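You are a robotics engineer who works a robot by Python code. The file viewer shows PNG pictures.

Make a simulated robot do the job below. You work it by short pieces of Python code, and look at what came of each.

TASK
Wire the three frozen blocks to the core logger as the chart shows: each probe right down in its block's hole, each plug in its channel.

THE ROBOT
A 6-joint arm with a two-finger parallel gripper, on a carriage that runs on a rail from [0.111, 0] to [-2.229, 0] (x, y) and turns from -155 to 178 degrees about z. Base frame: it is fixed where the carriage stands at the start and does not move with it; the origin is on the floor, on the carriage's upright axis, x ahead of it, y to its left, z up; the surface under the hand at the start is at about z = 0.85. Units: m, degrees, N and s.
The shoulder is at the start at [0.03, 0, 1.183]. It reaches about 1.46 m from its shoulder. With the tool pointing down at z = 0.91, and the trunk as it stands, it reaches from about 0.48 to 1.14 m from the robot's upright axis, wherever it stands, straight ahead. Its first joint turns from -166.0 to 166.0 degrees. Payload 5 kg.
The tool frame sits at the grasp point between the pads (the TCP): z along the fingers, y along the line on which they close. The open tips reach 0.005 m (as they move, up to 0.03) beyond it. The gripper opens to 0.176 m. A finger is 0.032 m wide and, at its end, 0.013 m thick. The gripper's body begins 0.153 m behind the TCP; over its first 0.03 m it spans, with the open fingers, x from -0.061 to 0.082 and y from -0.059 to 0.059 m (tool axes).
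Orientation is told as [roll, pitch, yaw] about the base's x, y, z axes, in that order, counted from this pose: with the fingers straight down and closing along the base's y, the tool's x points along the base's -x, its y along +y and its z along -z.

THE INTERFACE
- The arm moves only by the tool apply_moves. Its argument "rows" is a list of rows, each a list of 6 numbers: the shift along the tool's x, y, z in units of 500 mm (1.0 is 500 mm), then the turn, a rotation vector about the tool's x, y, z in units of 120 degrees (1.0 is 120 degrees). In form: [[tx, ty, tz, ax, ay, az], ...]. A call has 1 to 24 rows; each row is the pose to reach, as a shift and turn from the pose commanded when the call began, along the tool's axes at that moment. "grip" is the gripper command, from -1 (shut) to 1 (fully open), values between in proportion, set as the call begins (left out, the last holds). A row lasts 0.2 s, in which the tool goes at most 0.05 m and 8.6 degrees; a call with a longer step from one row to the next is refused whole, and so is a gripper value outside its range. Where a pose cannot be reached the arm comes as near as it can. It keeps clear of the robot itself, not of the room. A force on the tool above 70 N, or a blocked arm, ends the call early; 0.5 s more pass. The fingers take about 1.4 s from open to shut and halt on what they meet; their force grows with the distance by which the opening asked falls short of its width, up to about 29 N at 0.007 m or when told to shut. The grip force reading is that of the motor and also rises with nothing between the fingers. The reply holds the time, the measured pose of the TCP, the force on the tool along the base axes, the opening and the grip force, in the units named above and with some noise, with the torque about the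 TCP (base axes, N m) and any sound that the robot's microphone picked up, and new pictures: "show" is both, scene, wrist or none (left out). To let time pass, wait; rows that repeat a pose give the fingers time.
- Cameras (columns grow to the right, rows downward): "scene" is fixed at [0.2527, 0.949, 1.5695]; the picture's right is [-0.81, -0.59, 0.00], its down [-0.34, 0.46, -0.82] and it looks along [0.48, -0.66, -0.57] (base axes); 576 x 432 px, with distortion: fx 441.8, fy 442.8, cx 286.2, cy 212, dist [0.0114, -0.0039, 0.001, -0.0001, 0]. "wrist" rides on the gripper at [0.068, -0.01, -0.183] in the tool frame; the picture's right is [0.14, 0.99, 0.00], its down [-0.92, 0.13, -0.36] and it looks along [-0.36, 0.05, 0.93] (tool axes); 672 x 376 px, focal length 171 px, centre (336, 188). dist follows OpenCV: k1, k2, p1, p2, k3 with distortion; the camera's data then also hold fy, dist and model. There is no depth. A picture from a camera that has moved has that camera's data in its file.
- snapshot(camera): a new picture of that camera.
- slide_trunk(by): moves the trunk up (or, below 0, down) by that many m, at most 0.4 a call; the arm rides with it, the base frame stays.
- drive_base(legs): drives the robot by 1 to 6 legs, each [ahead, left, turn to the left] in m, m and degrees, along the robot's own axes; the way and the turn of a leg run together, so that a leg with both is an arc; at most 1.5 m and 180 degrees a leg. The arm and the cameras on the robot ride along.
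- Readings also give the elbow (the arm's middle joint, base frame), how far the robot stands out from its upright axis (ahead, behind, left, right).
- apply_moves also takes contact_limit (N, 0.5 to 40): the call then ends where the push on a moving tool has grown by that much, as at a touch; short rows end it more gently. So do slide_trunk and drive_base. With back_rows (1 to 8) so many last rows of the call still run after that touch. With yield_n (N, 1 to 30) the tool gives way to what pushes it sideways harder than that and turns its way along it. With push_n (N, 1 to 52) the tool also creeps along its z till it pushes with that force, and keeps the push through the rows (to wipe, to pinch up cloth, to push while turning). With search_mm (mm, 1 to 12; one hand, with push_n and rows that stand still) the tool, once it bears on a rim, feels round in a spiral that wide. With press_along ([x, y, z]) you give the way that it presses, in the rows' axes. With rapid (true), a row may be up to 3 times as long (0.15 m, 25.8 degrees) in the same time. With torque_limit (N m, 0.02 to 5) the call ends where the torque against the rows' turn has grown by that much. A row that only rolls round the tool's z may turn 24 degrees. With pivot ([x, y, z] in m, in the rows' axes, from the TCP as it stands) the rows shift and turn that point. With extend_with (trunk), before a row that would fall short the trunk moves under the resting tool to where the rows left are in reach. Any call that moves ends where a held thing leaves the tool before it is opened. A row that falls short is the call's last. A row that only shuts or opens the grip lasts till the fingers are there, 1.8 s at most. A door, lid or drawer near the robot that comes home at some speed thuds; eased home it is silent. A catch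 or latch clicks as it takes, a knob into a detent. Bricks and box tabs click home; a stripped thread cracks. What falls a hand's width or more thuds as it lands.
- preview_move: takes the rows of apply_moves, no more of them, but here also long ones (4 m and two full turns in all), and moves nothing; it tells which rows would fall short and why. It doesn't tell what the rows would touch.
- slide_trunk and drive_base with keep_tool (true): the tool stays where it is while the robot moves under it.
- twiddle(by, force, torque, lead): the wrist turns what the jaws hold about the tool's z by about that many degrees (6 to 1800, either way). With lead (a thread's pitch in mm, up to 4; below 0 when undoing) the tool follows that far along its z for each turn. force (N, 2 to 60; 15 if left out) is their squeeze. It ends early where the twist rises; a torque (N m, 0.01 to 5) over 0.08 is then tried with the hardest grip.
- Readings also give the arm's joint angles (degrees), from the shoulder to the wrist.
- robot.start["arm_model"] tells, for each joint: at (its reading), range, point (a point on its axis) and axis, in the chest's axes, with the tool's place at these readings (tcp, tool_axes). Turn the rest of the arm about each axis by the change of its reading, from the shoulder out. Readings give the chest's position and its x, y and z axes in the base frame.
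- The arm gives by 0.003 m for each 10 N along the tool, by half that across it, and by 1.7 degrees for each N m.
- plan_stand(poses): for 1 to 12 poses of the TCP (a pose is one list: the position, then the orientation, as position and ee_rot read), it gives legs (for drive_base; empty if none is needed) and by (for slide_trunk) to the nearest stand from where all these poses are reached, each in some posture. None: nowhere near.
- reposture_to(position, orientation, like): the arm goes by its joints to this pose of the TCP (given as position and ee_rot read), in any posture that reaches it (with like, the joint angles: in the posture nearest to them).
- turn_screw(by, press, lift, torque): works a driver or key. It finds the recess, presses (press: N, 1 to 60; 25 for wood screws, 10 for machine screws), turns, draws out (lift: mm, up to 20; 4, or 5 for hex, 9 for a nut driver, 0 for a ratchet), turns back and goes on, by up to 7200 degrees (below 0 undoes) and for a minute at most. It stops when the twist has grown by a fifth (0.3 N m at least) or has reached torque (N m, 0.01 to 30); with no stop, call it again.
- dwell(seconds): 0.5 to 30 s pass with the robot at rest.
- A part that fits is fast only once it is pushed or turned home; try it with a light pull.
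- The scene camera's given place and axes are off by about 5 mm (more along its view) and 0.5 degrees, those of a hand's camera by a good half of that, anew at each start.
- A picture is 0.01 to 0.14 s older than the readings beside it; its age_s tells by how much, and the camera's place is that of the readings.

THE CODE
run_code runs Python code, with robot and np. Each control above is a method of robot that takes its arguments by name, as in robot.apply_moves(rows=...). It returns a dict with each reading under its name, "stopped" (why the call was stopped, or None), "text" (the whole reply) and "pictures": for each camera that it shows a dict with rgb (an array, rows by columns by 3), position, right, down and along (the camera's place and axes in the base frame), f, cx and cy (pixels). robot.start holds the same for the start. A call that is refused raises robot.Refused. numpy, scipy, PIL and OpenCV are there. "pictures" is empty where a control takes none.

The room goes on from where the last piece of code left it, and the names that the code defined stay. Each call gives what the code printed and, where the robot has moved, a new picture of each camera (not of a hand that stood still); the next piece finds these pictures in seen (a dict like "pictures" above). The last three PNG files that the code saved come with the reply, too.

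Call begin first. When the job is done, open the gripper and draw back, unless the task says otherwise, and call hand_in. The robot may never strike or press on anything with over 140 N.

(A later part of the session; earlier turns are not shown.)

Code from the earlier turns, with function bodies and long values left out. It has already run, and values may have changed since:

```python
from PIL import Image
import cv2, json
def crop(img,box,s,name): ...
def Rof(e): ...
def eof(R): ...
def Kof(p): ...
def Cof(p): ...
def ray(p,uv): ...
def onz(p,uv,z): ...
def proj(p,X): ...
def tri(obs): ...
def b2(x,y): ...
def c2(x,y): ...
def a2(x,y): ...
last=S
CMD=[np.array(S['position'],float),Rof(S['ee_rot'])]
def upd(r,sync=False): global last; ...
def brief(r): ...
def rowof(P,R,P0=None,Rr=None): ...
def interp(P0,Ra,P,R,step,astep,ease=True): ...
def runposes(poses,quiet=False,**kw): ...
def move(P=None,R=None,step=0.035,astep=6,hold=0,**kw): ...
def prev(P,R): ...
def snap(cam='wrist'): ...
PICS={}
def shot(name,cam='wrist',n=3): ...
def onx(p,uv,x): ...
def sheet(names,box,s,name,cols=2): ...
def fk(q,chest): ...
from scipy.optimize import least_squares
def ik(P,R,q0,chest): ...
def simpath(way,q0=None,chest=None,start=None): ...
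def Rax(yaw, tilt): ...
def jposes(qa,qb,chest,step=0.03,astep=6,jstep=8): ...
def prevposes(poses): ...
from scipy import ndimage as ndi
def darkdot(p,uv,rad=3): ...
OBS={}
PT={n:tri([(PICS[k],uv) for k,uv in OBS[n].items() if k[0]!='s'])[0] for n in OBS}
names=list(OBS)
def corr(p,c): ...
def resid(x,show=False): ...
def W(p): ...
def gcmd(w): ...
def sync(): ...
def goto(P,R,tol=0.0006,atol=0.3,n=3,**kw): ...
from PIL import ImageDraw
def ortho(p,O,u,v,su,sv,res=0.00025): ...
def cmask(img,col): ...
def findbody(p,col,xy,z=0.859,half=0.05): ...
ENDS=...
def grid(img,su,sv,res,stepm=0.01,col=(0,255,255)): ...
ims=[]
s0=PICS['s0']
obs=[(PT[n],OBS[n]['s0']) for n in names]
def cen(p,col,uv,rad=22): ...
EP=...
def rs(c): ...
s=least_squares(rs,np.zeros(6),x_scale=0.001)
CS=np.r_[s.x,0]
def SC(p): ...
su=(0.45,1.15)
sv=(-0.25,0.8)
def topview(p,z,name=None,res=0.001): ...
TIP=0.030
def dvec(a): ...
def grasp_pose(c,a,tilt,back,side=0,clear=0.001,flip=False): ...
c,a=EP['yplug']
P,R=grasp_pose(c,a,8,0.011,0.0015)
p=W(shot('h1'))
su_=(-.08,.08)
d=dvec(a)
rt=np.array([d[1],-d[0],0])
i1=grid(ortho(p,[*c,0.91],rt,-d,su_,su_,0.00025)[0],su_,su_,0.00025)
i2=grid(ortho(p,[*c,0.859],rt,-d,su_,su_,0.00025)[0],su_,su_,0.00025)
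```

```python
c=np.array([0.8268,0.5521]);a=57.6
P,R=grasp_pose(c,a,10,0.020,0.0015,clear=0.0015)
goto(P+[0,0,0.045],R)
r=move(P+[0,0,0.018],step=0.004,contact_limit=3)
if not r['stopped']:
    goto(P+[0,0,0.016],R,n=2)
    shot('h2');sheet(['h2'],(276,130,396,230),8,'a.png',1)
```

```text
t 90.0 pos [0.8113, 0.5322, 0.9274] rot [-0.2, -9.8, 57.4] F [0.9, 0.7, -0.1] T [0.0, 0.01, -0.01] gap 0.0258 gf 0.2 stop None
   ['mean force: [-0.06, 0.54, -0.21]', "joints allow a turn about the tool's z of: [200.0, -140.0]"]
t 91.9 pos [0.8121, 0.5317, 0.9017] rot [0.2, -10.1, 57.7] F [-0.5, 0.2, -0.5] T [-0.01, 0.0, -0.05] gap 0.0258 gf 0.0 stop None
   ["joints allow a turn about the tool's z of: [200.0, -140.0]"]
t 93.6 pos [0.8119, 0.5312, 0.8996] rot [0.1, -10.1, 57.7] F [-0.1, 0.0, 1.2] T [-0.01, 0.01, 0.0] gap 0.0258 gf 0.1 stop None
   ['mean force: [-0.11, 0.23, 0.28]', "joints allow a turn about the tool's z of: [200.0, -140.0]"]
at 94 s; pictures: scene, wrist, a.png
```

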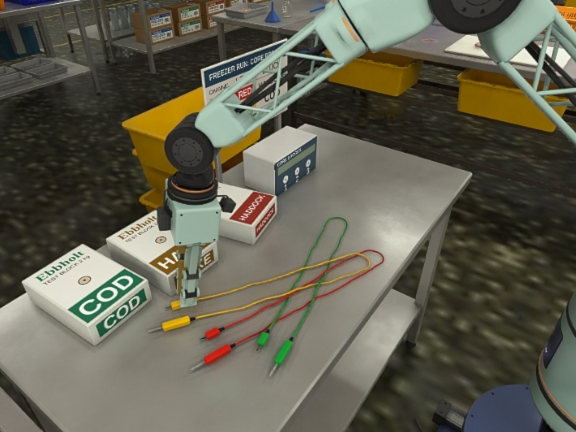

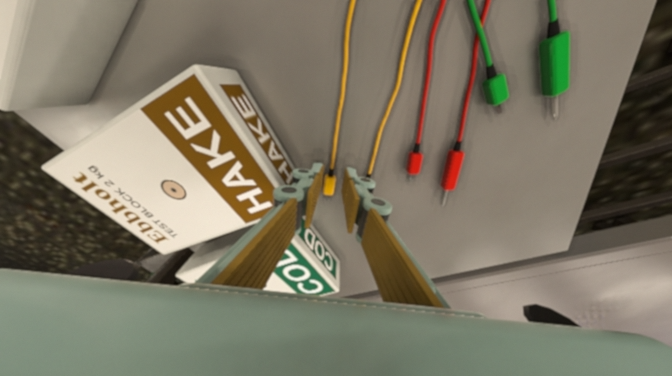

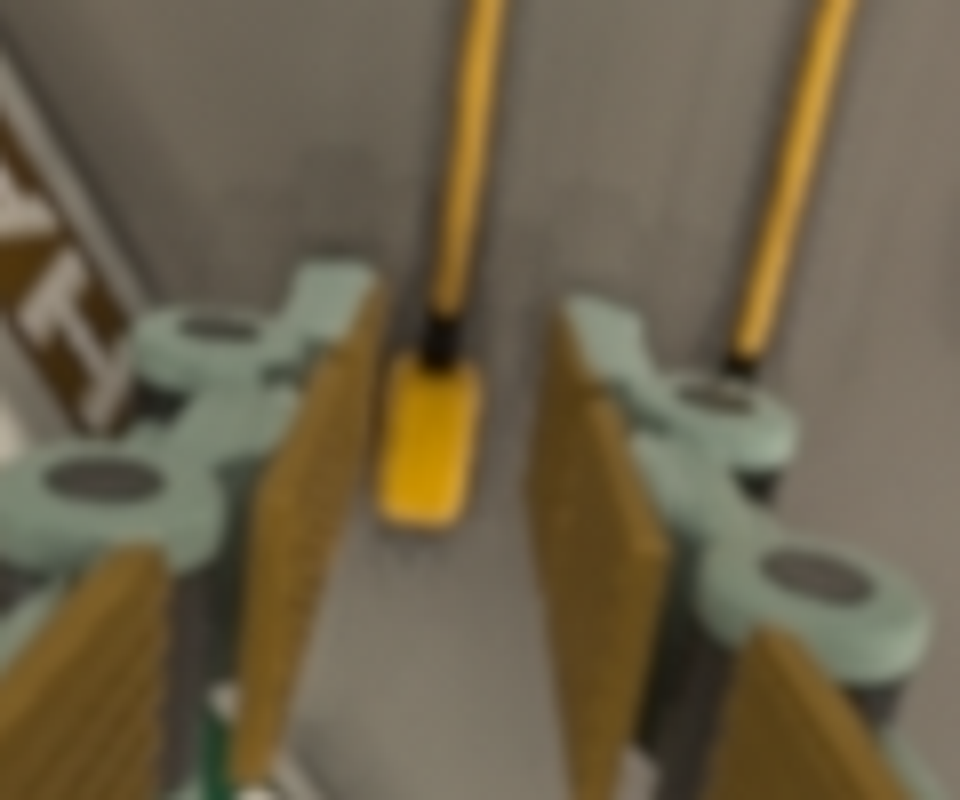

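```python
def overlay(p,box,s,pts=(),lines=(),name=None):
    im=Image.fromarray(p['rgb']).crop(box).resize((int((box[2]-box[0])*s),int((box[3]-box[1])*s)),Image.BICUBIC);d=ImageDraw.Draw(im)
    def T(X):
        uv=proj(p,X)[0];return ((uv[0]+.5-box[0])*s,(uv[1]+.5-box[1])*s)
    for X in pts:
        x,y=T(X);d.ellipse([x-2,y-2,x+2,y+2],fill=(0,255,255))
    for A,B in lines: d.line([T(A),T(B)],fill=(255,0,255),width=1)
    if name: im.save(name)
    return im
def toolpose(p):
    # tool pose from the camera's nominal pose in the picture
    C=Cof(p);Rt=C@CT.T;return np.array(p['position'])-Rt@PC,Rt
CT=np.mean([Rof(p['rot']).T@Cof(p) for k,p in PICS.items() if k[0] in 'vmlegh'],0);u_,_,v_=np.linalg.svd(CT);CT=u_@v_
PC=np.mean([Rof(p['rot']).T@(p['position']-p['tcp']) for k,p in PICS.items() if k[0] in 'vmlegh'],0)
print(CT,PC)
def padlines(k,g):
    P0,Rt=toolpose(PICS[k]);L=[]
    for sy in (-1,1):
        cs=[P0+Rt@np.array([x,sy*g/2,z]) for x,z in [(.016,0),(.016,.03),(-.016,.03),(-.016,0)]]
        L+=[(cs[i],cs[i+1]) for i in range(3)]
    return L
print(findbody(W('h2'),'y',c))
i1=overlay(W('h2'),(296,150,376,220),8,lines=padlines('h2',0.0258))
i2=overlay(W('g50'),(296,150,376,220),8,lines=padlines('g50',0.0503))
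Image.fromarray(np.hstack([i1,i2])).save('a.png')
```

```text
[[ 0.1382 -0.923  -0.359 ]
 [ 0.9904  0.129   0.0496]
 [ 0.0006 -0.3624  0.932 ]] [ 0.0687 -0.0089 -0.1834]
(array([0.8275, 0.5537]), np.float64(56.987932929684526), np.float64(0.028842390715574893), np.float64(0.014170119889780392))
at 94 s; pictures: a.png
```

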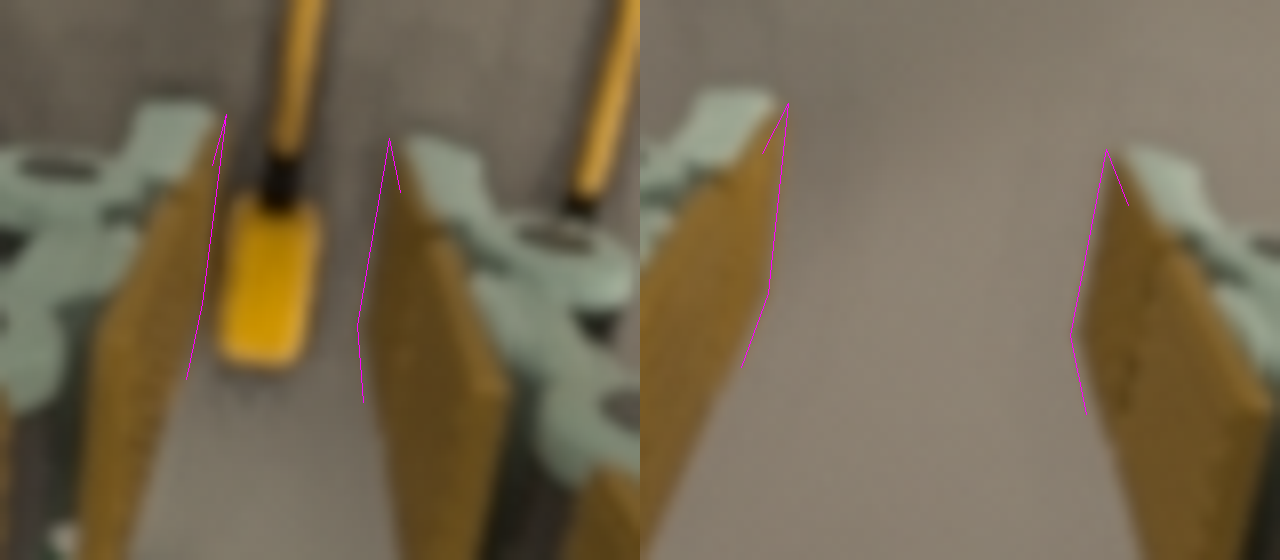

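```python
P,R=grasp_pose([0.8272,0.553],57.4,10,0.020,0.001,clear=0.0015)
r=move(CMD[0]+(P-np.array(last['position'])),step=0.003,contact_limit=3)
if not r['stopped']:
    r=move(hold=3,grip=gcmd(0.009))
    shot('h3')
    d=dvec(57.4)
    r=move(CMD[0]-d*0.045+[0,0,0.001],step=0.008,hold=2)
    r=move(hold=3,grip=gcmd(0.028))
    r=move(CMD[0]+[0,0,0.025],step=0.01,hold=2)
    shot('h4');sheet(['h3','h4'],(276,130,396,230),5,'a.png')
```

```text
t 95.2 pos [0.8118, 0.5341, 0.8824] rot [0.1, -10.0, 57.7] F [0.3, 0.5, 0.0] T [0.03, -0.03, -0.03] gap 0.0258 gf 0.1 stop None
   ["joints allow a turn about the tool's z of: [200.0, -140.0]"]
t 96.6 pos [0.8117, 0.5342, 0.8826] rot [0.1, -10.0, 57.7] F [0.6, -0.5, 0.4] T [0.02, 0.0, -0.02] gap 0.0151 gf 17.3 stop None
   ['mean force: [-0.02, -0.07, -0.11]', "joints allow a turn about the tool's z of: [200.0, -140.0]"]
t 98.5 pos [0.7872, 0.4955, 0.8849] rot [0.1, -10.0, 57.7] F [-0.7, -0.5, 0.8] T [-0.03, 0.0, 0.04] gap 0.0151 gf 17.7 stop None
   ['mean force: [0.04, -0.17, -0.73]', "joints allow a turn about the tool's z of: [200.0, -140.0]"]
t 99.7 pos [0.7872, 0.4956, 0.8848] rot [0.1, -10.0, 57.7] F [0.0, 0.6, -0.7] T [0.0, -0.04, 0.0] gap 0.0277 gf 0.1 stop None
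   ['mean force: [0.1, -0.07, 0.2]', "joints allow a turn about the tool's z of: [200.0, -140.0]"]
t 100.8 pos [0.7876, 0.4971, 0.9101] rot [0.1, -10.0, 57.7] F [-0.7, -0.1, -0.8] T [0.02, 0.0, -0.01] gap 0.0277 gf 0.1 stop None
   ['mean force: [0.16, -0.35, 0.39]', "joints allow a turn about the tool's z of: [200.0, -140.0]"]
at 101 s; pictures: scene, wrist, a.png
```

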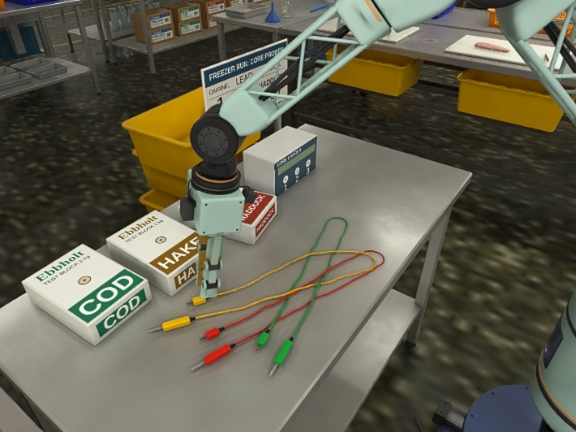

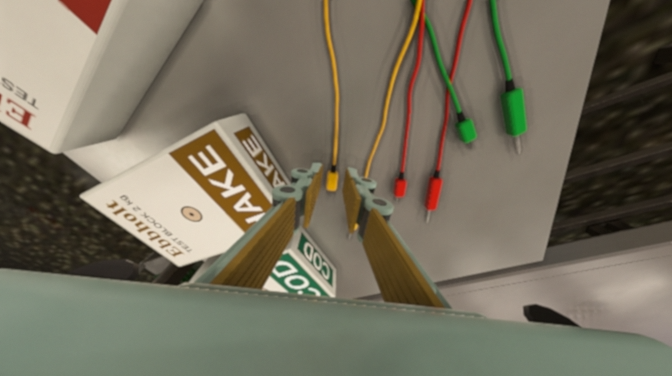

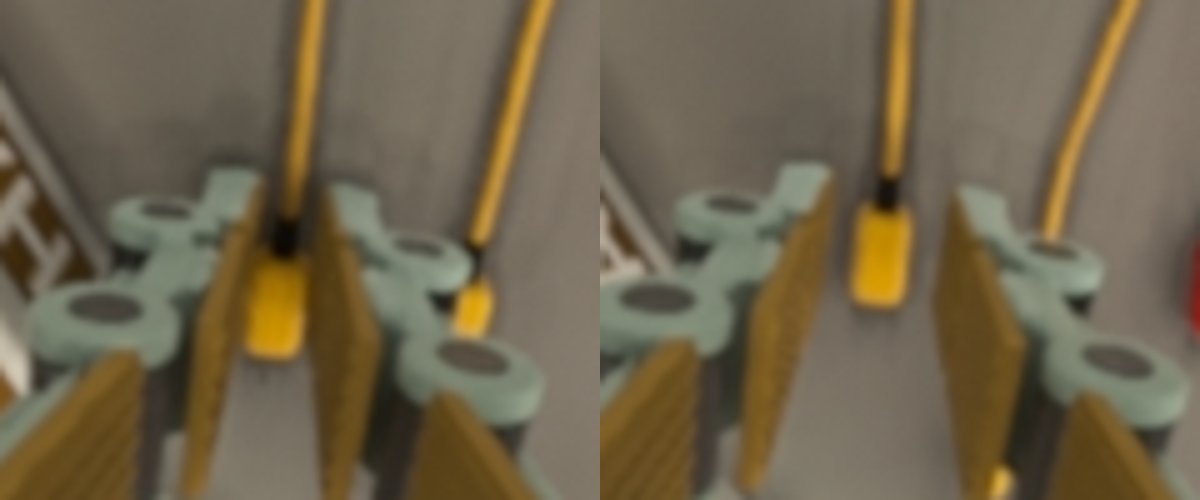

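```python
ZC=0.8575
def locate(col,xy,name,n=1):
    p=W(shot(name));c,a,L,Wd=findbody(p,col,xy,z=0.859);print('body',c,round(a,1),round(L,4),round(Wd,4));return c,a
def descend(P,R,lim=3):
    """from a trimmed hover pose straight to P, with a touch guard"""
    r=move(CMD[0]+(P-np.array(last['position'])),step=0.003,contact_limit=lim,quiet=True)
    e=P-np.array(r['position'])
    if not r['stopped'] and np.linalg.norm(e)>0.0009:
        r=move(CMD[0]+e,step=0.001,contact_limit=lim,hold=1,quiet=True)
    brief(r);print('  off',np.array(r['position'])-P);return r
c,a=locate('y',(0.802,0.514),'h5')
P,R=grasp_pose(c,a,8,0.007,clear=0.0012)
goto(P+[0,0,0.02],R)
c,a=locate('y',c,'h6')
P,R=grasp_pose(c,a,8,0.007,clear=0.0012)
r=descend(P,R)
if not r['stopped']:
    r=move(hold=4,grip=-1)
    shot('h7');print(findbody(W('h7'),'y',c));sheet(['h6','h7'],(276,130,396,230),5,'a.png')
```

```text
body [0.7998 0.5162] 60.0 0.029 0.0141
t 103.9 pos [0.794, 0.5069, 0.9037] rot [-0.1, -8.0, 60.0] F [-0.7, 0.0, -0.8] T [0.02, -0.03, 0.01] gap 0.0286 gf 0.0 stop None
   ['mean force: [-0.61, -0.06, -0.38]', "joints allow a turn about the tool's z of: [200.0, -140.0]"]
body [0.7994 0.5172] 59.9 0.029 0.0141
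t 106.9 pos [0.7935, 0.5082, 0.8841] rot [-0.1, -8.0, 60.0] F [-0.7, 0.0, 0.8] T [0.01, 0.0, 0.01] gap 0.0286 gf 0.0 stop None
   ["joints allow a turn about the tool's z of: [200.0, -140.0]"]
  off [-0.0003  0.0006  0.001 ]
t 108.4 pos [0.7936, 0.5082, 0.884] rot [-0.1, -8.0, 60.0] F [-0.1, 0.0, 0.7] T [-0.01, -0.04, -0.04] gap 0.0152 gf 28.5 stop None
   ['mean force: [0.15, 0.04, -0.01]', "joints allow a turn about the tool's z of: [200.0, -140.0]"]
(array([0.7968, 0.5178]), np.float64(58.12251920329166), np.float64(0.03009321665689214), np.float64(0.01648091465178331))
at 108 s; pictures: scene, wrist, a.png
```

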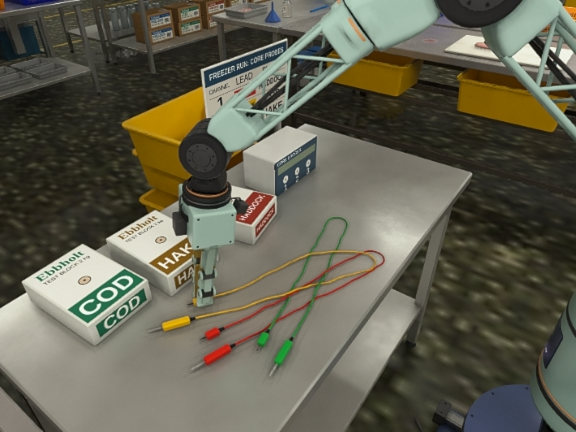

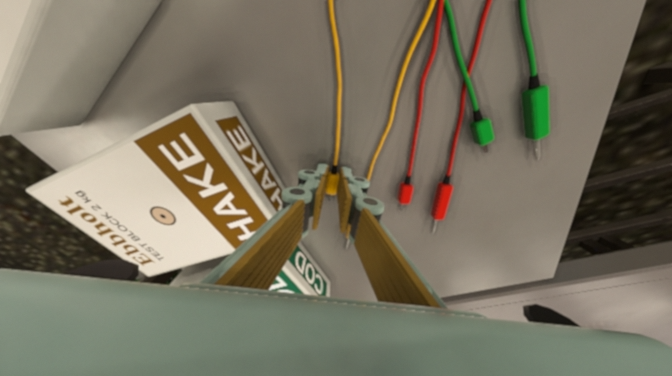

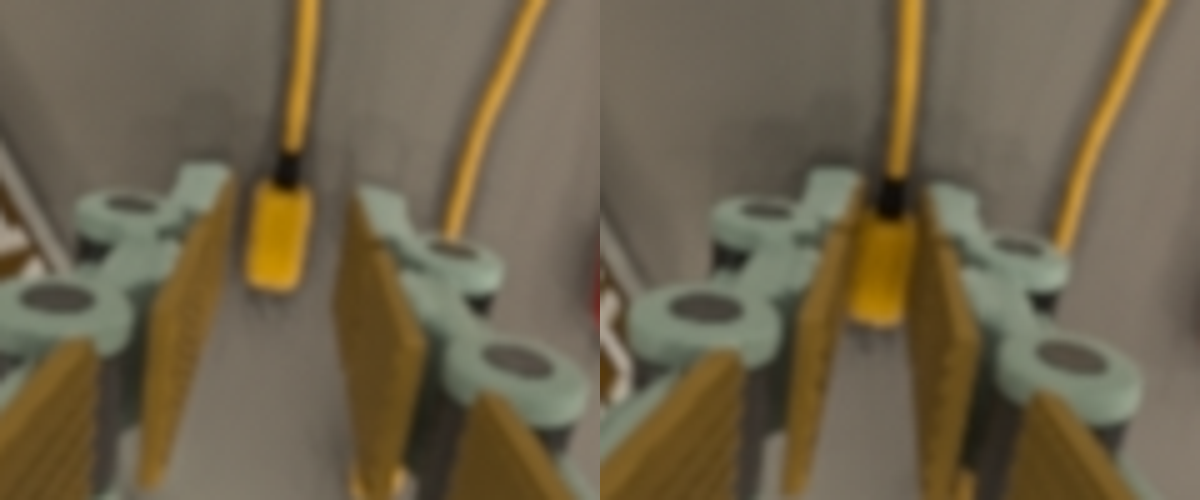

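```python
def inhand(c,a,r=None):
    r=r or last;Rt=Rof(r['ee_rot']);h=Rt.T@(np.array([c[0],c[1],0.858])-np.array(r['position']));h[1]=0
    u=Rt.T@dvec(a);u[1]=0;u/=np.linalg.norm(u);return h,u
HC,HU=inhand(c,a);print(HC,HU)
move(CMD[0]+[0,0,0.04],step=0.012)
move([0.76,0.42,1.02],Rax(50,8),step=0.025)
shot('c1','scene',1)
move([0.78,0.22,1.06],Rax(20,8),step=0.025)
shot('c2','scene',1)
move([0.82,0.02,1.0],Rax(0,8),step=0.025,hold=2)
sheet(['c1','c2'],(100,100,450,400),2,'a.png')
```

```text
[-0.007   0.      0.0272] [-0.9903  0.      0.1392]
t 109.6 pos [0.792, 0.508, 0.9249] rot [-0.2, -8.0, 60.0] F [-0.8, 0.3, 0.0] T [0.0, 0.0, -0.02] gap 0.0152 gf 28.2 stop None
   ["joints allow a turn about the tool's z of: [200.0, -140.0]"]
t 111.3 pos [0.7575, 0.4191, 1.0191] rot [0.2, -8.2, 50.2] F [0.2, 0.2, -1.0] T [0.0, 0.04, -0.02] gap 0.0152 gf 28.4 stop None
   ["joints allow a turn about the tool's z of: [190.0, -140.0]"]
t 113.5 pos [0.7792, 0.2211, 1.059] rot [0.3, -7.8, 20.2] F [-0.5, -0.8, -1.3] T [0.0, -0.02, -0.02] gap 0.0148 gf 28.2 stop None
   ["joints allow a turn about the tool's z of: [170.0, -160.0]"]
t 116.0 pos [0.8199, 0.0199, 0.9992] rot [0.0, -7.9, -0.2] F [0.0, 0.6, -0.4] T [0.02, 0.02, -0.02] gap 0.0152 gf 28.6 stop None
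   ['mean force: [0.0, -0.61, -0.27]', "joints allow a turn about the tool's z of: [170.0, -170.0]"]
at 116 s; pictures: scene, wrist, a.png
```

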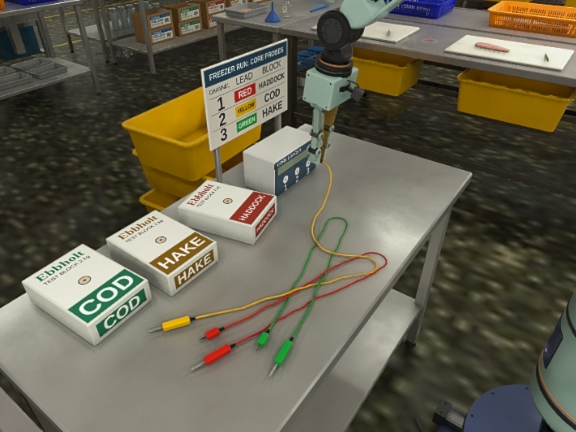

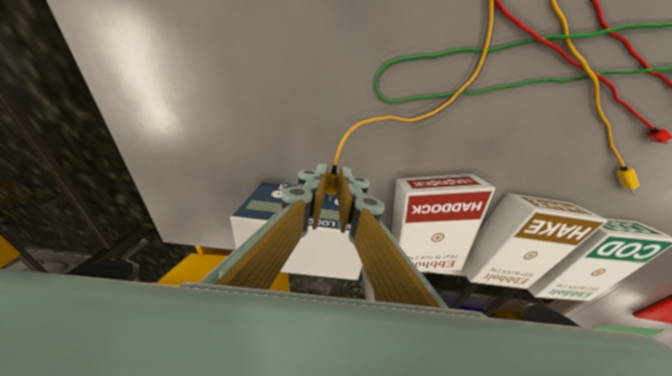

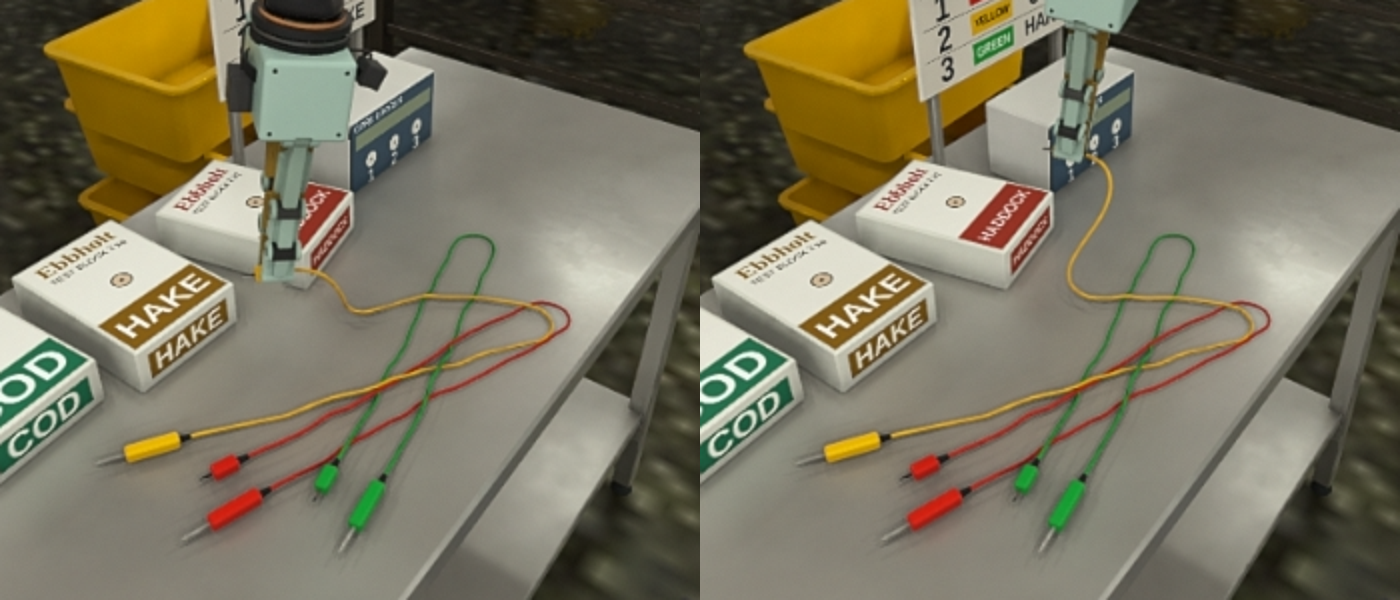

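```python
def plugpose(ch,stand):
    R=Rax(0,8);cen_=PT[ch]-np.array([0.029+stand,0,0]);return cen_-R@HC,R
P,R=plugpose('ch2',0.008)
move(P+[-0.02,0,0.02],R,step=0.02)
goto(P,R)
def boxlines(k,h,u,L,w,pin):
    P0,Rt=toolpose(PICS[k]) if isinstance(k,str) else k
    c=P0+Rt@h;U=Rt@u;Y=Rt[:,1];N=np.cross(U,Y);Ls=[]
    cs=lambda i,j,l:c+U*L/2*i+Y*w/2*j+N*w/2*l
    for j in (-1,1):
        for l in (-1,1): Ls.append((cs(-1,j,l),cs(1,j,l)))
    for i in (-1,1):
        for j in (-1,1): Ls+= [(cs(i,j,-1),cs(i,j,1)),(cs(i,-1,j),cs(i,1,j))]
    Ls.append((c+U*L/2,c+U*(L/2+pin)));return Ls
def viewboth(k,L,pin,tgt,half=40):
    p=W(shot(k));s_=SC(shot(k+'s','scene',4));Ls=boxlines(k,HC,HU,L,0.015,pin)
    uv=proj(p,Ls[-1][0])[0].astype(int);bx=(uv[0]-half,uv[1]-half,uv[0]+half,uv[1]+half)
    us=proj(s_,Ls[-1][0])[0].astype(int);bs=(us[0]-25,us[1]-25,us[0]+25,us[1]+25)
    Image.fromarray(np.vstack([np.hstack([overlay(p,bx,280/half),overlay(p,bx,280/half,[tgt],Ls)]),np.hstack([overlay(s_,bs,11.2).resize((560,560)),overlay(s_,bs,11.2,[tgt],Ls).resize((560,560))])])).save('a.png')
# refit the scene camera with ring centroids for the sockets
def ringc(p,uv,rad=6):
    g=p['rgb'].astype(float)[...,0];x,y=int(round(uv[0])),int(round(uv[1]));w=g[y-rad:y+rad+1,x-rad:x+rad+1]
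    b=ndi.binary_fill_holes(w>(w.max()+np.median(w))/2);lab,k=ndi.label(b);j=lab[rad,rad] or 1;cc=ndi.center_of_mass(lab==j);return np.array([x-rad+cc[1],y-rad+cc[0]])
for i,(n,uv) in enumerate([('ch1',a2(527,747)),('ch2',a2(586,705)),('ch3',a2(642,665))]): obs[3+i]=(PT[n],np.array(uv))
s=least_squares(rs,np.zeros(6),x_scale=0.001,loss='soft_l1',f_scale=.4);CS=np.r_[s.x,0];print(CS,np.round(s.fun,1))
viewboth('p1',0.028,0.015,PT['ch2'])
```

```text
t 117.3 pos [0.8407, -0.0165, 0.9347] rot [0.2, -8.0, -0.1] F [-0.6, 0.0, -0.3] T [0.0, 0.0, -0.02] gap 0.0152 gf 29.0 stop None
   ["joints allow a turn about the tool's z of: [170.0, -170.0]"]
t 120.0 pos [0.8609, -0.0153, 0.9172] rot [0.1, -8.0, 0.0] F [0.4, 0.1, 0.2] T [0.01, 0.01, 0.01] gap 0.0148 gf 29.0 stop None
   ['mean force: [0.41, 0.01, -0.62]', "joints allow a turn about the tool's z of: [170.0, -170.0]"]
[ 0.0045  0.0019 -0.0027 -0.0062 -0.0003  0.0061  0.    ] [ 0.4 -0.1  0.2 -0.1  0.3 -2.3  0.1 -0.1 -0.2  0.1 -0.4  0.2 -0.2  0.5 -0.1  0.5 -0.5 -0.2 -0.4 -0.1  0.2  0.1  0.5 -0.   0.2  0.1 -0.1 -0.2 -0.
  0.2]
at 120 s; pictures: scene, wrist, a.png
```

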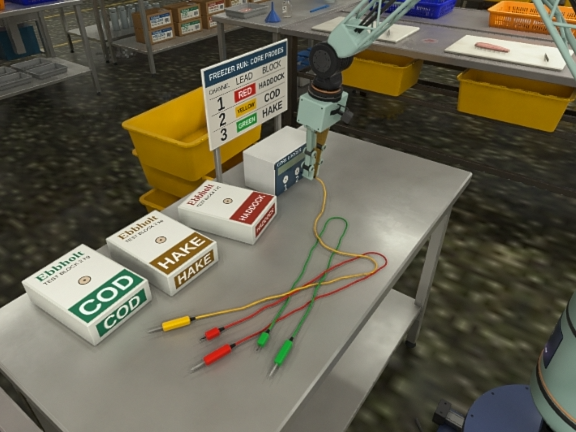

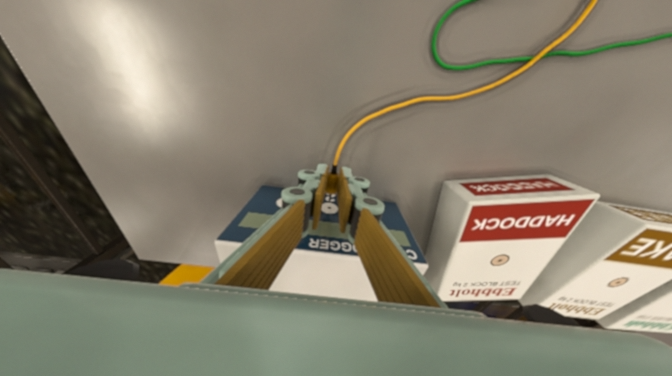

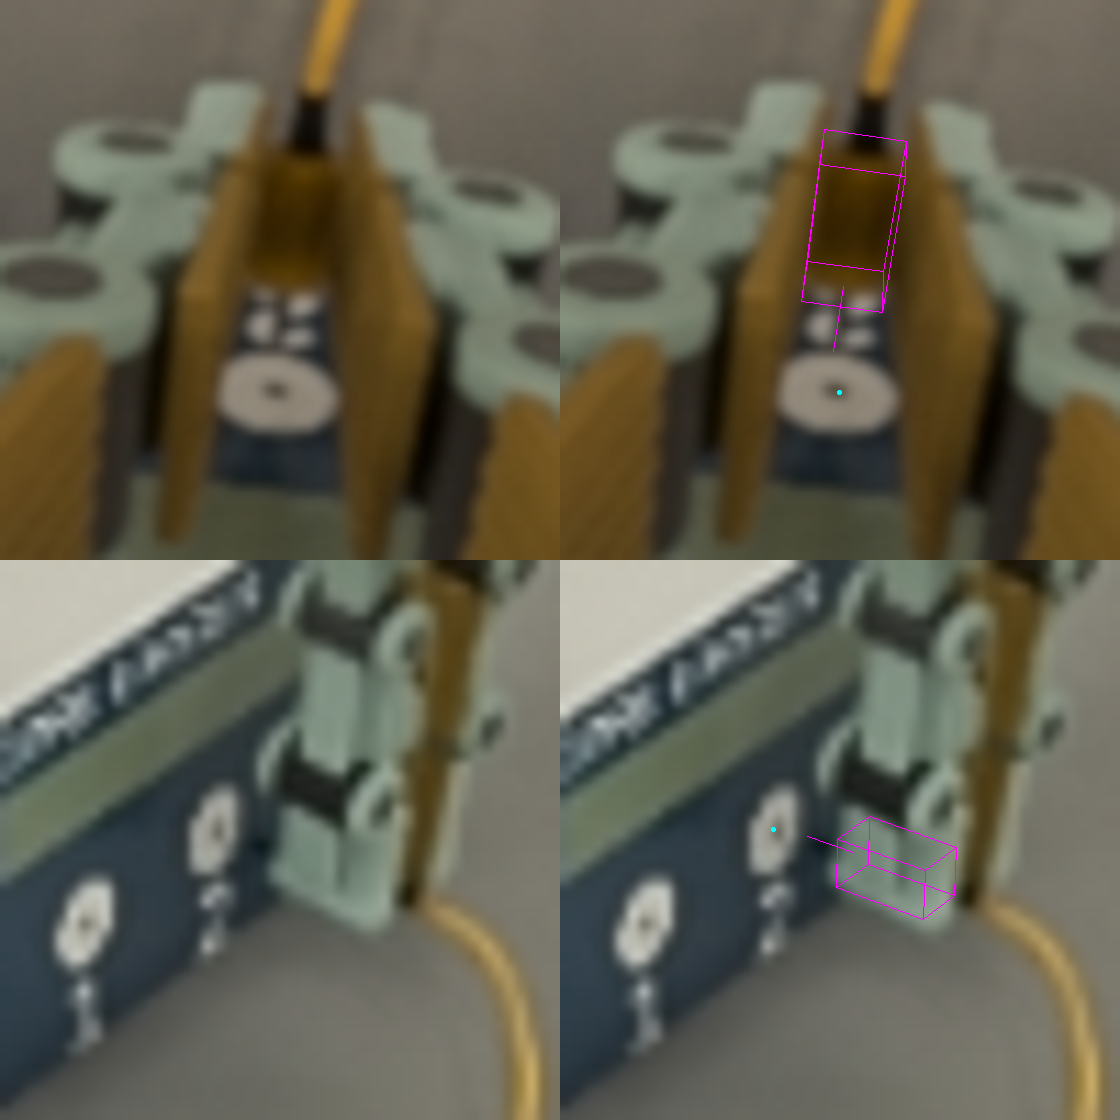

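```python
def tipnow(r=None,ext=0.029):
    r=r or last;Rt=Rof(r['ee_rot']);return np.array(r['position'])+Rt@(HC+HU*ext)
def creep(dv,n,flim,tgt,ext=0.029,lat=8):
    dv=np.array(dv,float);u=dv/np.linalg.norm(dv)
    for i in range(n):
        r=move(CMD[0]+dv,hold=2,quiet=True)
        F=np.array(r.get('mean force',r['contact_force']))
        snd=[l for l in r['text'].split('\n') if 'sound' in l or 'hear' in l or 'click' in l]
        print('tip-tgt mm',np.round((tipnow(r,ext)-tgt)*1000,1),'F',F,'T',r['wrist_torque'],r['finger_gap'],r['stopped'] or '',snd or '')
        if r['stopped'] or -F@u>flim or np.linalg.norm(F-u*(F@u))>lat: break
    return r
r=creep([0.002,0,0],10,3,PT['ch2'])
viewboth('p2',0.028,0.015,PT['ch2'])
```

```text
tip-tgt mm [-7.  -0.9 -0.9] F [ 0.29  0.2  -0.13] T [0.01, 0.02, 0.0] 0.0148  
tip-tgt mm [-3.9 -1.8  0.9] F [0.01 0.11 0.08] T [-0.03, -0.03, 0.0] 0.0148  
tip-tgt mm [-2.1 -1.8  0.4] F [ 0.41 -0.16 -0.53] T [0.0, 0.02, 0.0] 0.0148  
tip-tgt mm [-0.3 -1.2  1.2] F [ 0.39  0.14 -0.64] T [0.0, 0.01, -0.01] 0.0148  
tip-tgt mm [ 1.3 -1.9 -0.2] F [ 0.06 -0.08  0.11] T [-0.02, -0.02, 0.03] 0.0148  
tip-tgt mm [ 2.5 -0.1  0.9] F [-2.98  0.99  1.13] T [0.03, 0.04, 0.01] 0.0148  
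tip-tgt mm [ 2.7 -0.   0.8] F [-5.96  1.59  1.85] T [0.05, 0.12, 0.1] 0.0148
at 125 s; pictures: scene, wrist, a.png
```

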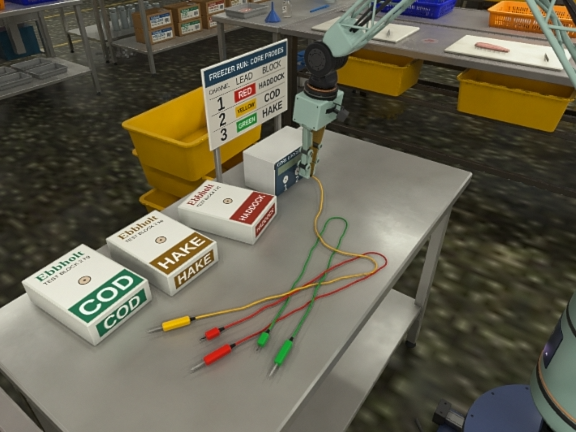

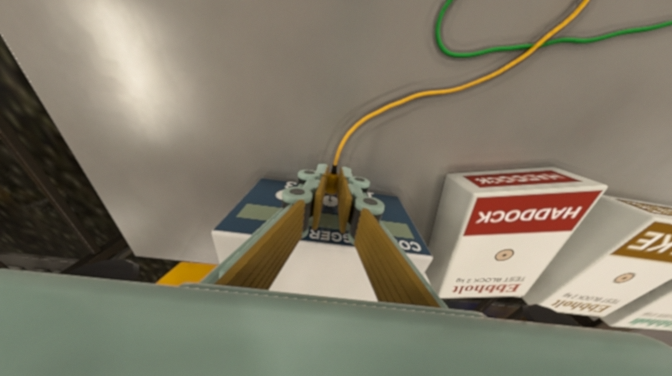

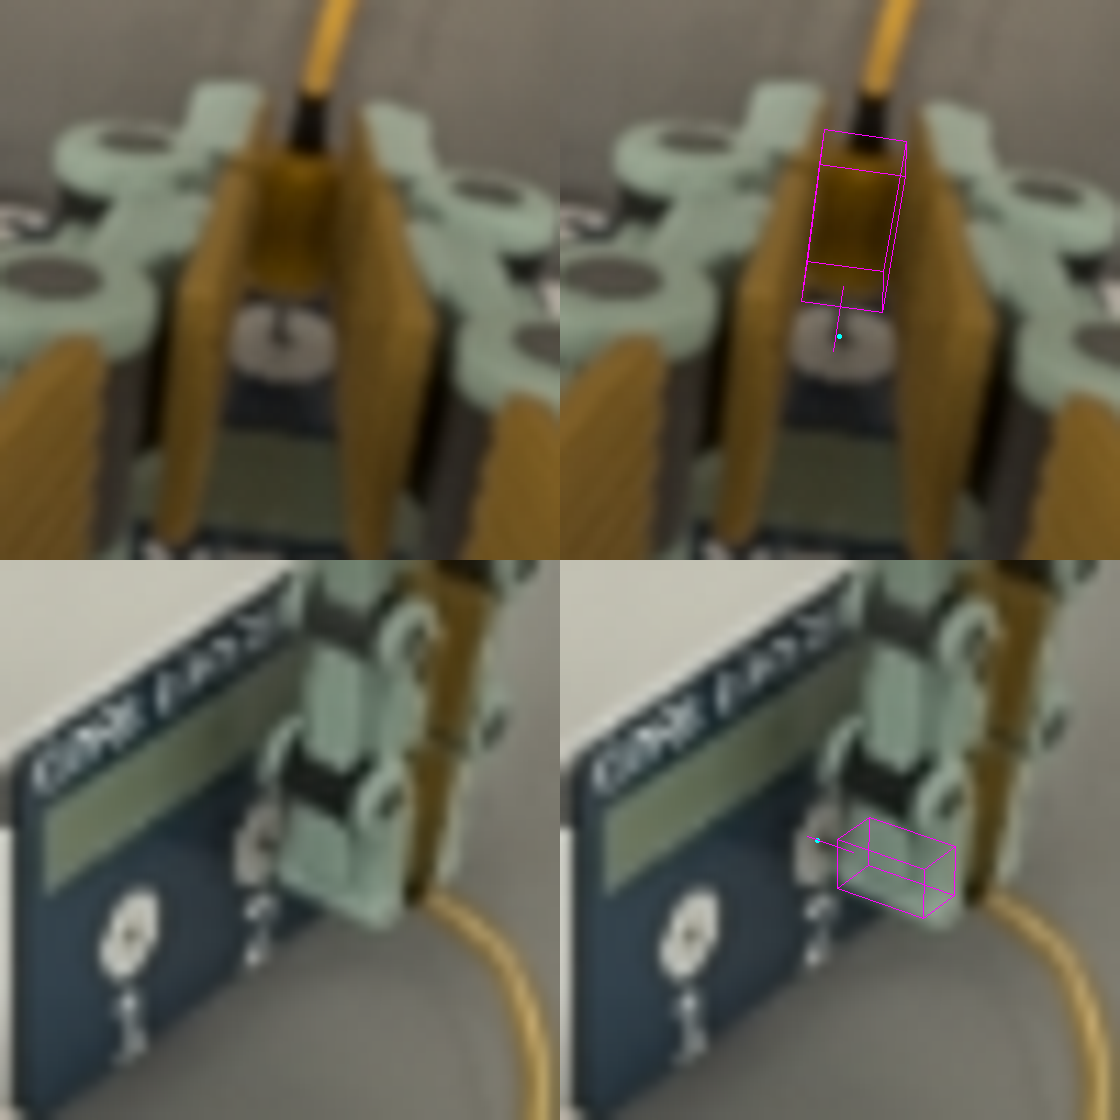

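```python
def search(dirw,push,mm,n=3):
    pa=[float(v) for v in CMD[1].T@np.array(dirw,float)]
    r=robot.apply_moves(rows=[[0]*6]*n,push_n=push,search_mm=mm,press_along=pa)
    upd(r,True);brief(r);return r
r=search([1,0,0],14,3)
print((tipnow()-PT['ch2'])*1000)
viewboth('p3',0.028,0.015,PT['ch2'])
```

```text
t 128.9 pos [0.8851, -0.0148, 0.9206] rot [0.0, -5.2, -0.5] F [-0.9, -0.4, -0.3] T [-0.1, 0.05, -0.03] gap 0.0148 gf 28.7 stop stopped in row 3: it sank and bears again, or is held from two sides; the commanded pose is now the measured one
   ['mean force: [-7.67, 1.52, 1.15]', "joints allow a turn about the tool's z of: [170.0, -170.0]", 'the tool went since the first touch: [0.0132, 0.0011, 0.002]', 'heard: snap', 'stopped in row 3: it sank and bears again, or is held from two sides; the commanded pose is now the measured one']
[13.8516  0.2032  0.9731]
at 129 s; pictures: scene, wrist, a.png
```

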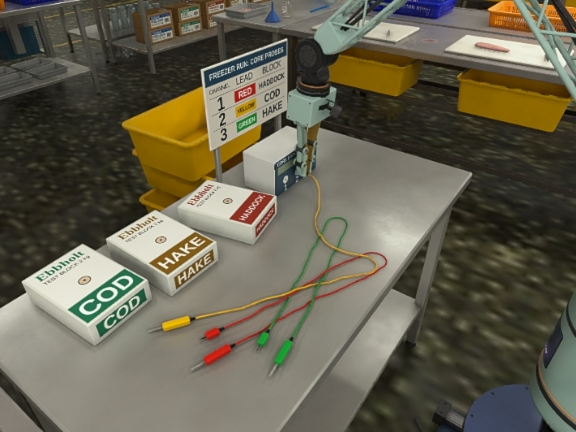

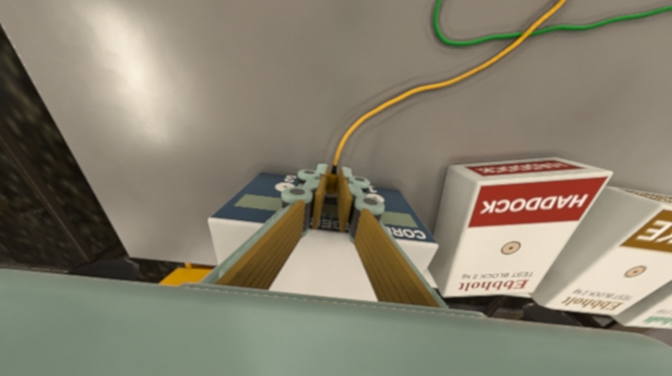

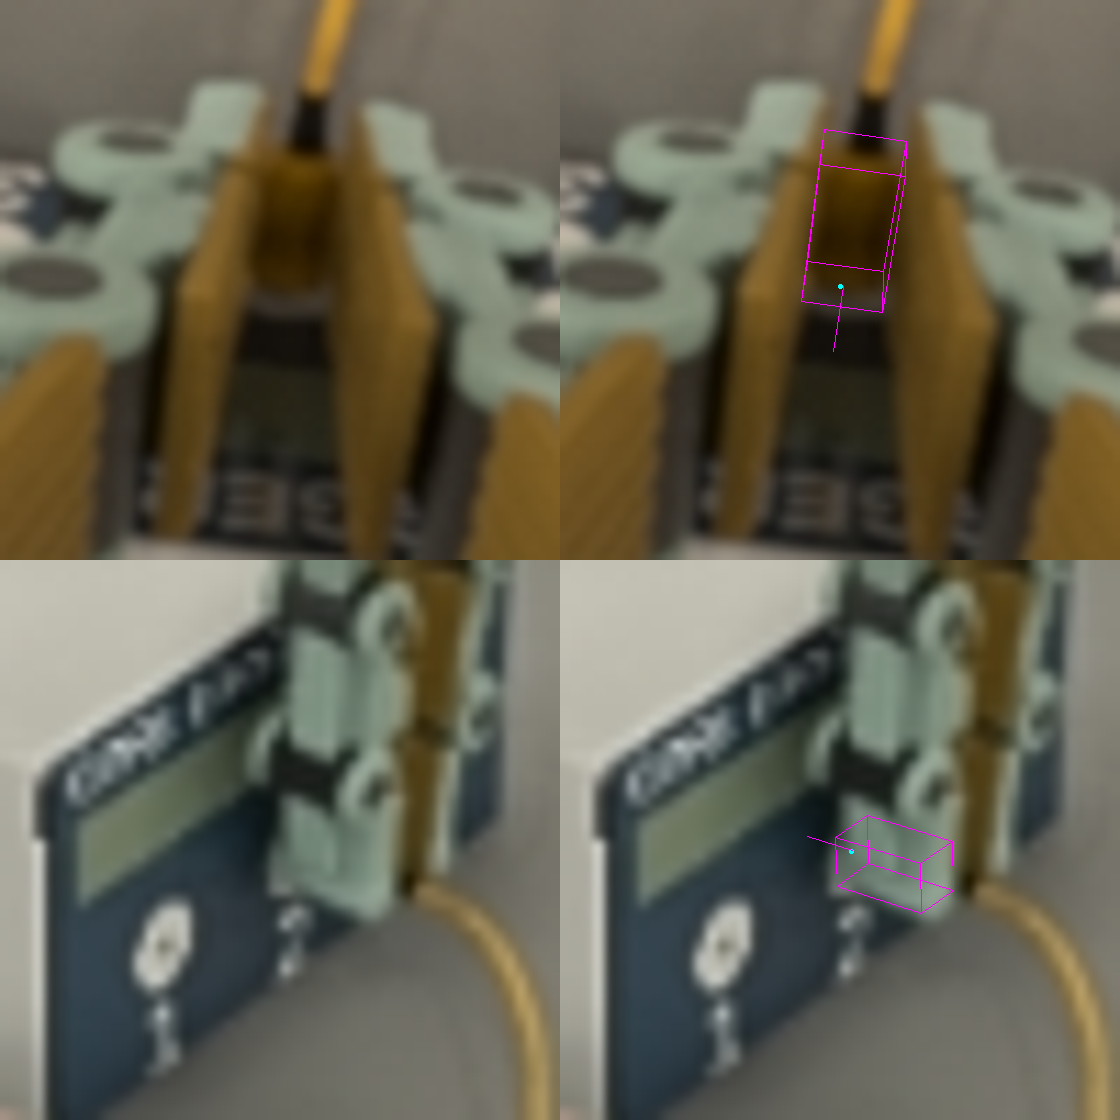

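```python
r=creep([0.001,0,0],5,8,PT['ch2'])
print('pull')
r=creep([-0.001,0,0],9,2.5,PT['ch2'])
```

```text
tip-tgt mm [13.9  0.1  1. ] F [-3.95 -0.11  0.86] T [0.0, 0.01, 0.07] 0.0148  
tip-tgt mm [13.9  0.1  1. ] F [-5.93 -0.59  0.94] T [-0.02, 0.05, 0.02] 0.0148  
tip-tgt mm [14.   0.1  1. ] F [-9.27  0.61  3.06] T [0.02, 0.07, 0.03] 0.0148  
pull
tip-tgt mm [14.   0.2  0.9] F [-8.04 -0.41  2.94] T [-0.05, -0.02, 0.03] 0.0148  
tip-tgt mm [14.   0.1  1. ] F [-4.87 -0.26  0.48] T [0.0, 0.03, 0.04] 0.0148  
tip-tgt mm [13.9  0.1  1. ] F [-3.67 -1.19  0.2 ] T [-0.05, -0.03, 0.03] 0.0148  
tip-tgt mm [13.8  0.2  1. ] F [-0.83 -0.89 -0.34] T [0.0, -0.04, 0.0] 0.0148  
tip-tgt mm [13.8  0.2  1. ] F [ 3.51 -0.58 -0.58] T [0.0, -0.12, -0.02] 0.0148
at 135 s; pictures: scene, wrist
```

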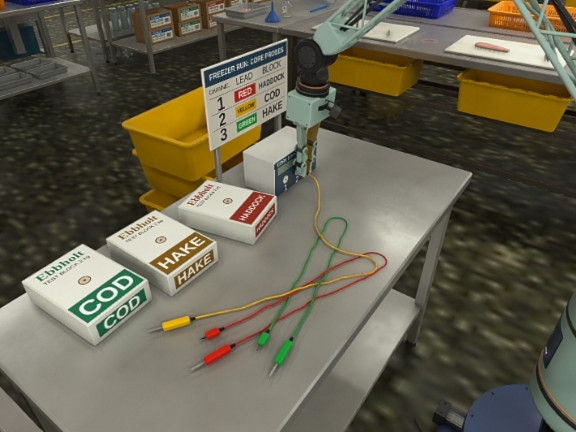

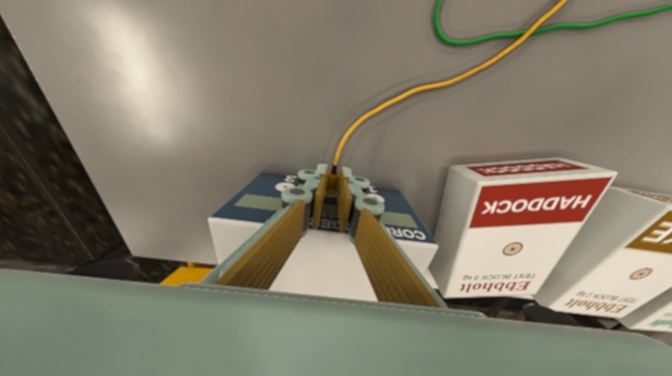

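```python
move(CMD[0]+[0.0012,0,0],hold=1)
move(hold=3,grip=gcmd(0.032))
move(CMD[0]+[-0.006,0,0.03],step=0.008,hold=1)
sync()
goto([0.855,-0.015,0.95],Rax(0,10),grip=gcmd(0.05),n=0)
shot('q1');shot('q1s','scene',4)
crop(PICS['q1']['rgb'],(276,130,396,230),7,'a.png')
crop(PICS['q1s']['rgb'],(260,130,350,210),8,'b.png')
```

```text
t 135.0 pos [0.8852, -0.0145, 0.9206] rot [-0.4, -5.1, -0.6] F [-0.8, -1.2, 0.8] T [-0.02, -0.03, -0.03] gap 0.0148 gf 28.2 stop None
   ["joints allow a turn about the tool's z of: [170.0, -170.0]"]
t 136.4 pos [0.8852, -0.0145, 0.9206] rot [-0.4, -5.1, -0.6] F [-0.6, -1.0, 0.5] T [0.0, -0.02, 0.0] gap 0.0318 gf 0.0 stop None
   ['mean force: [0.01, -0.13, -0.14]', "joints allow a turn about the tool's z of: [170.0, -170.0]"]
t 137.7 pos [0.8805, -0.0141, 0.9504] rot [-0.4, -5.1, -0.6] F [0.6, 0.2, 0.1] T [-0.04, 0.05, 0.01] gap 0.0318 gf 0.0 stop None
   ["joints allow a turn about the tool's z of: [170.0, -170.0]"]
t 138.9 pos [0.8548, -0.0156, 0.9504] rot [0.2, -10.4, 0.2] F [-0.6, -0.4, -0.3] T [0.0, -0.03, -0.03] gap 0.0502 gf 0.2 stop None
   ['mean force: [-1.14, 0.23, -1.26]', "joints allow a turn about the tool's z of: [170.0, -170.0]"]
at 139 s; pictures: scene, wrist, a.png, b.png
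```

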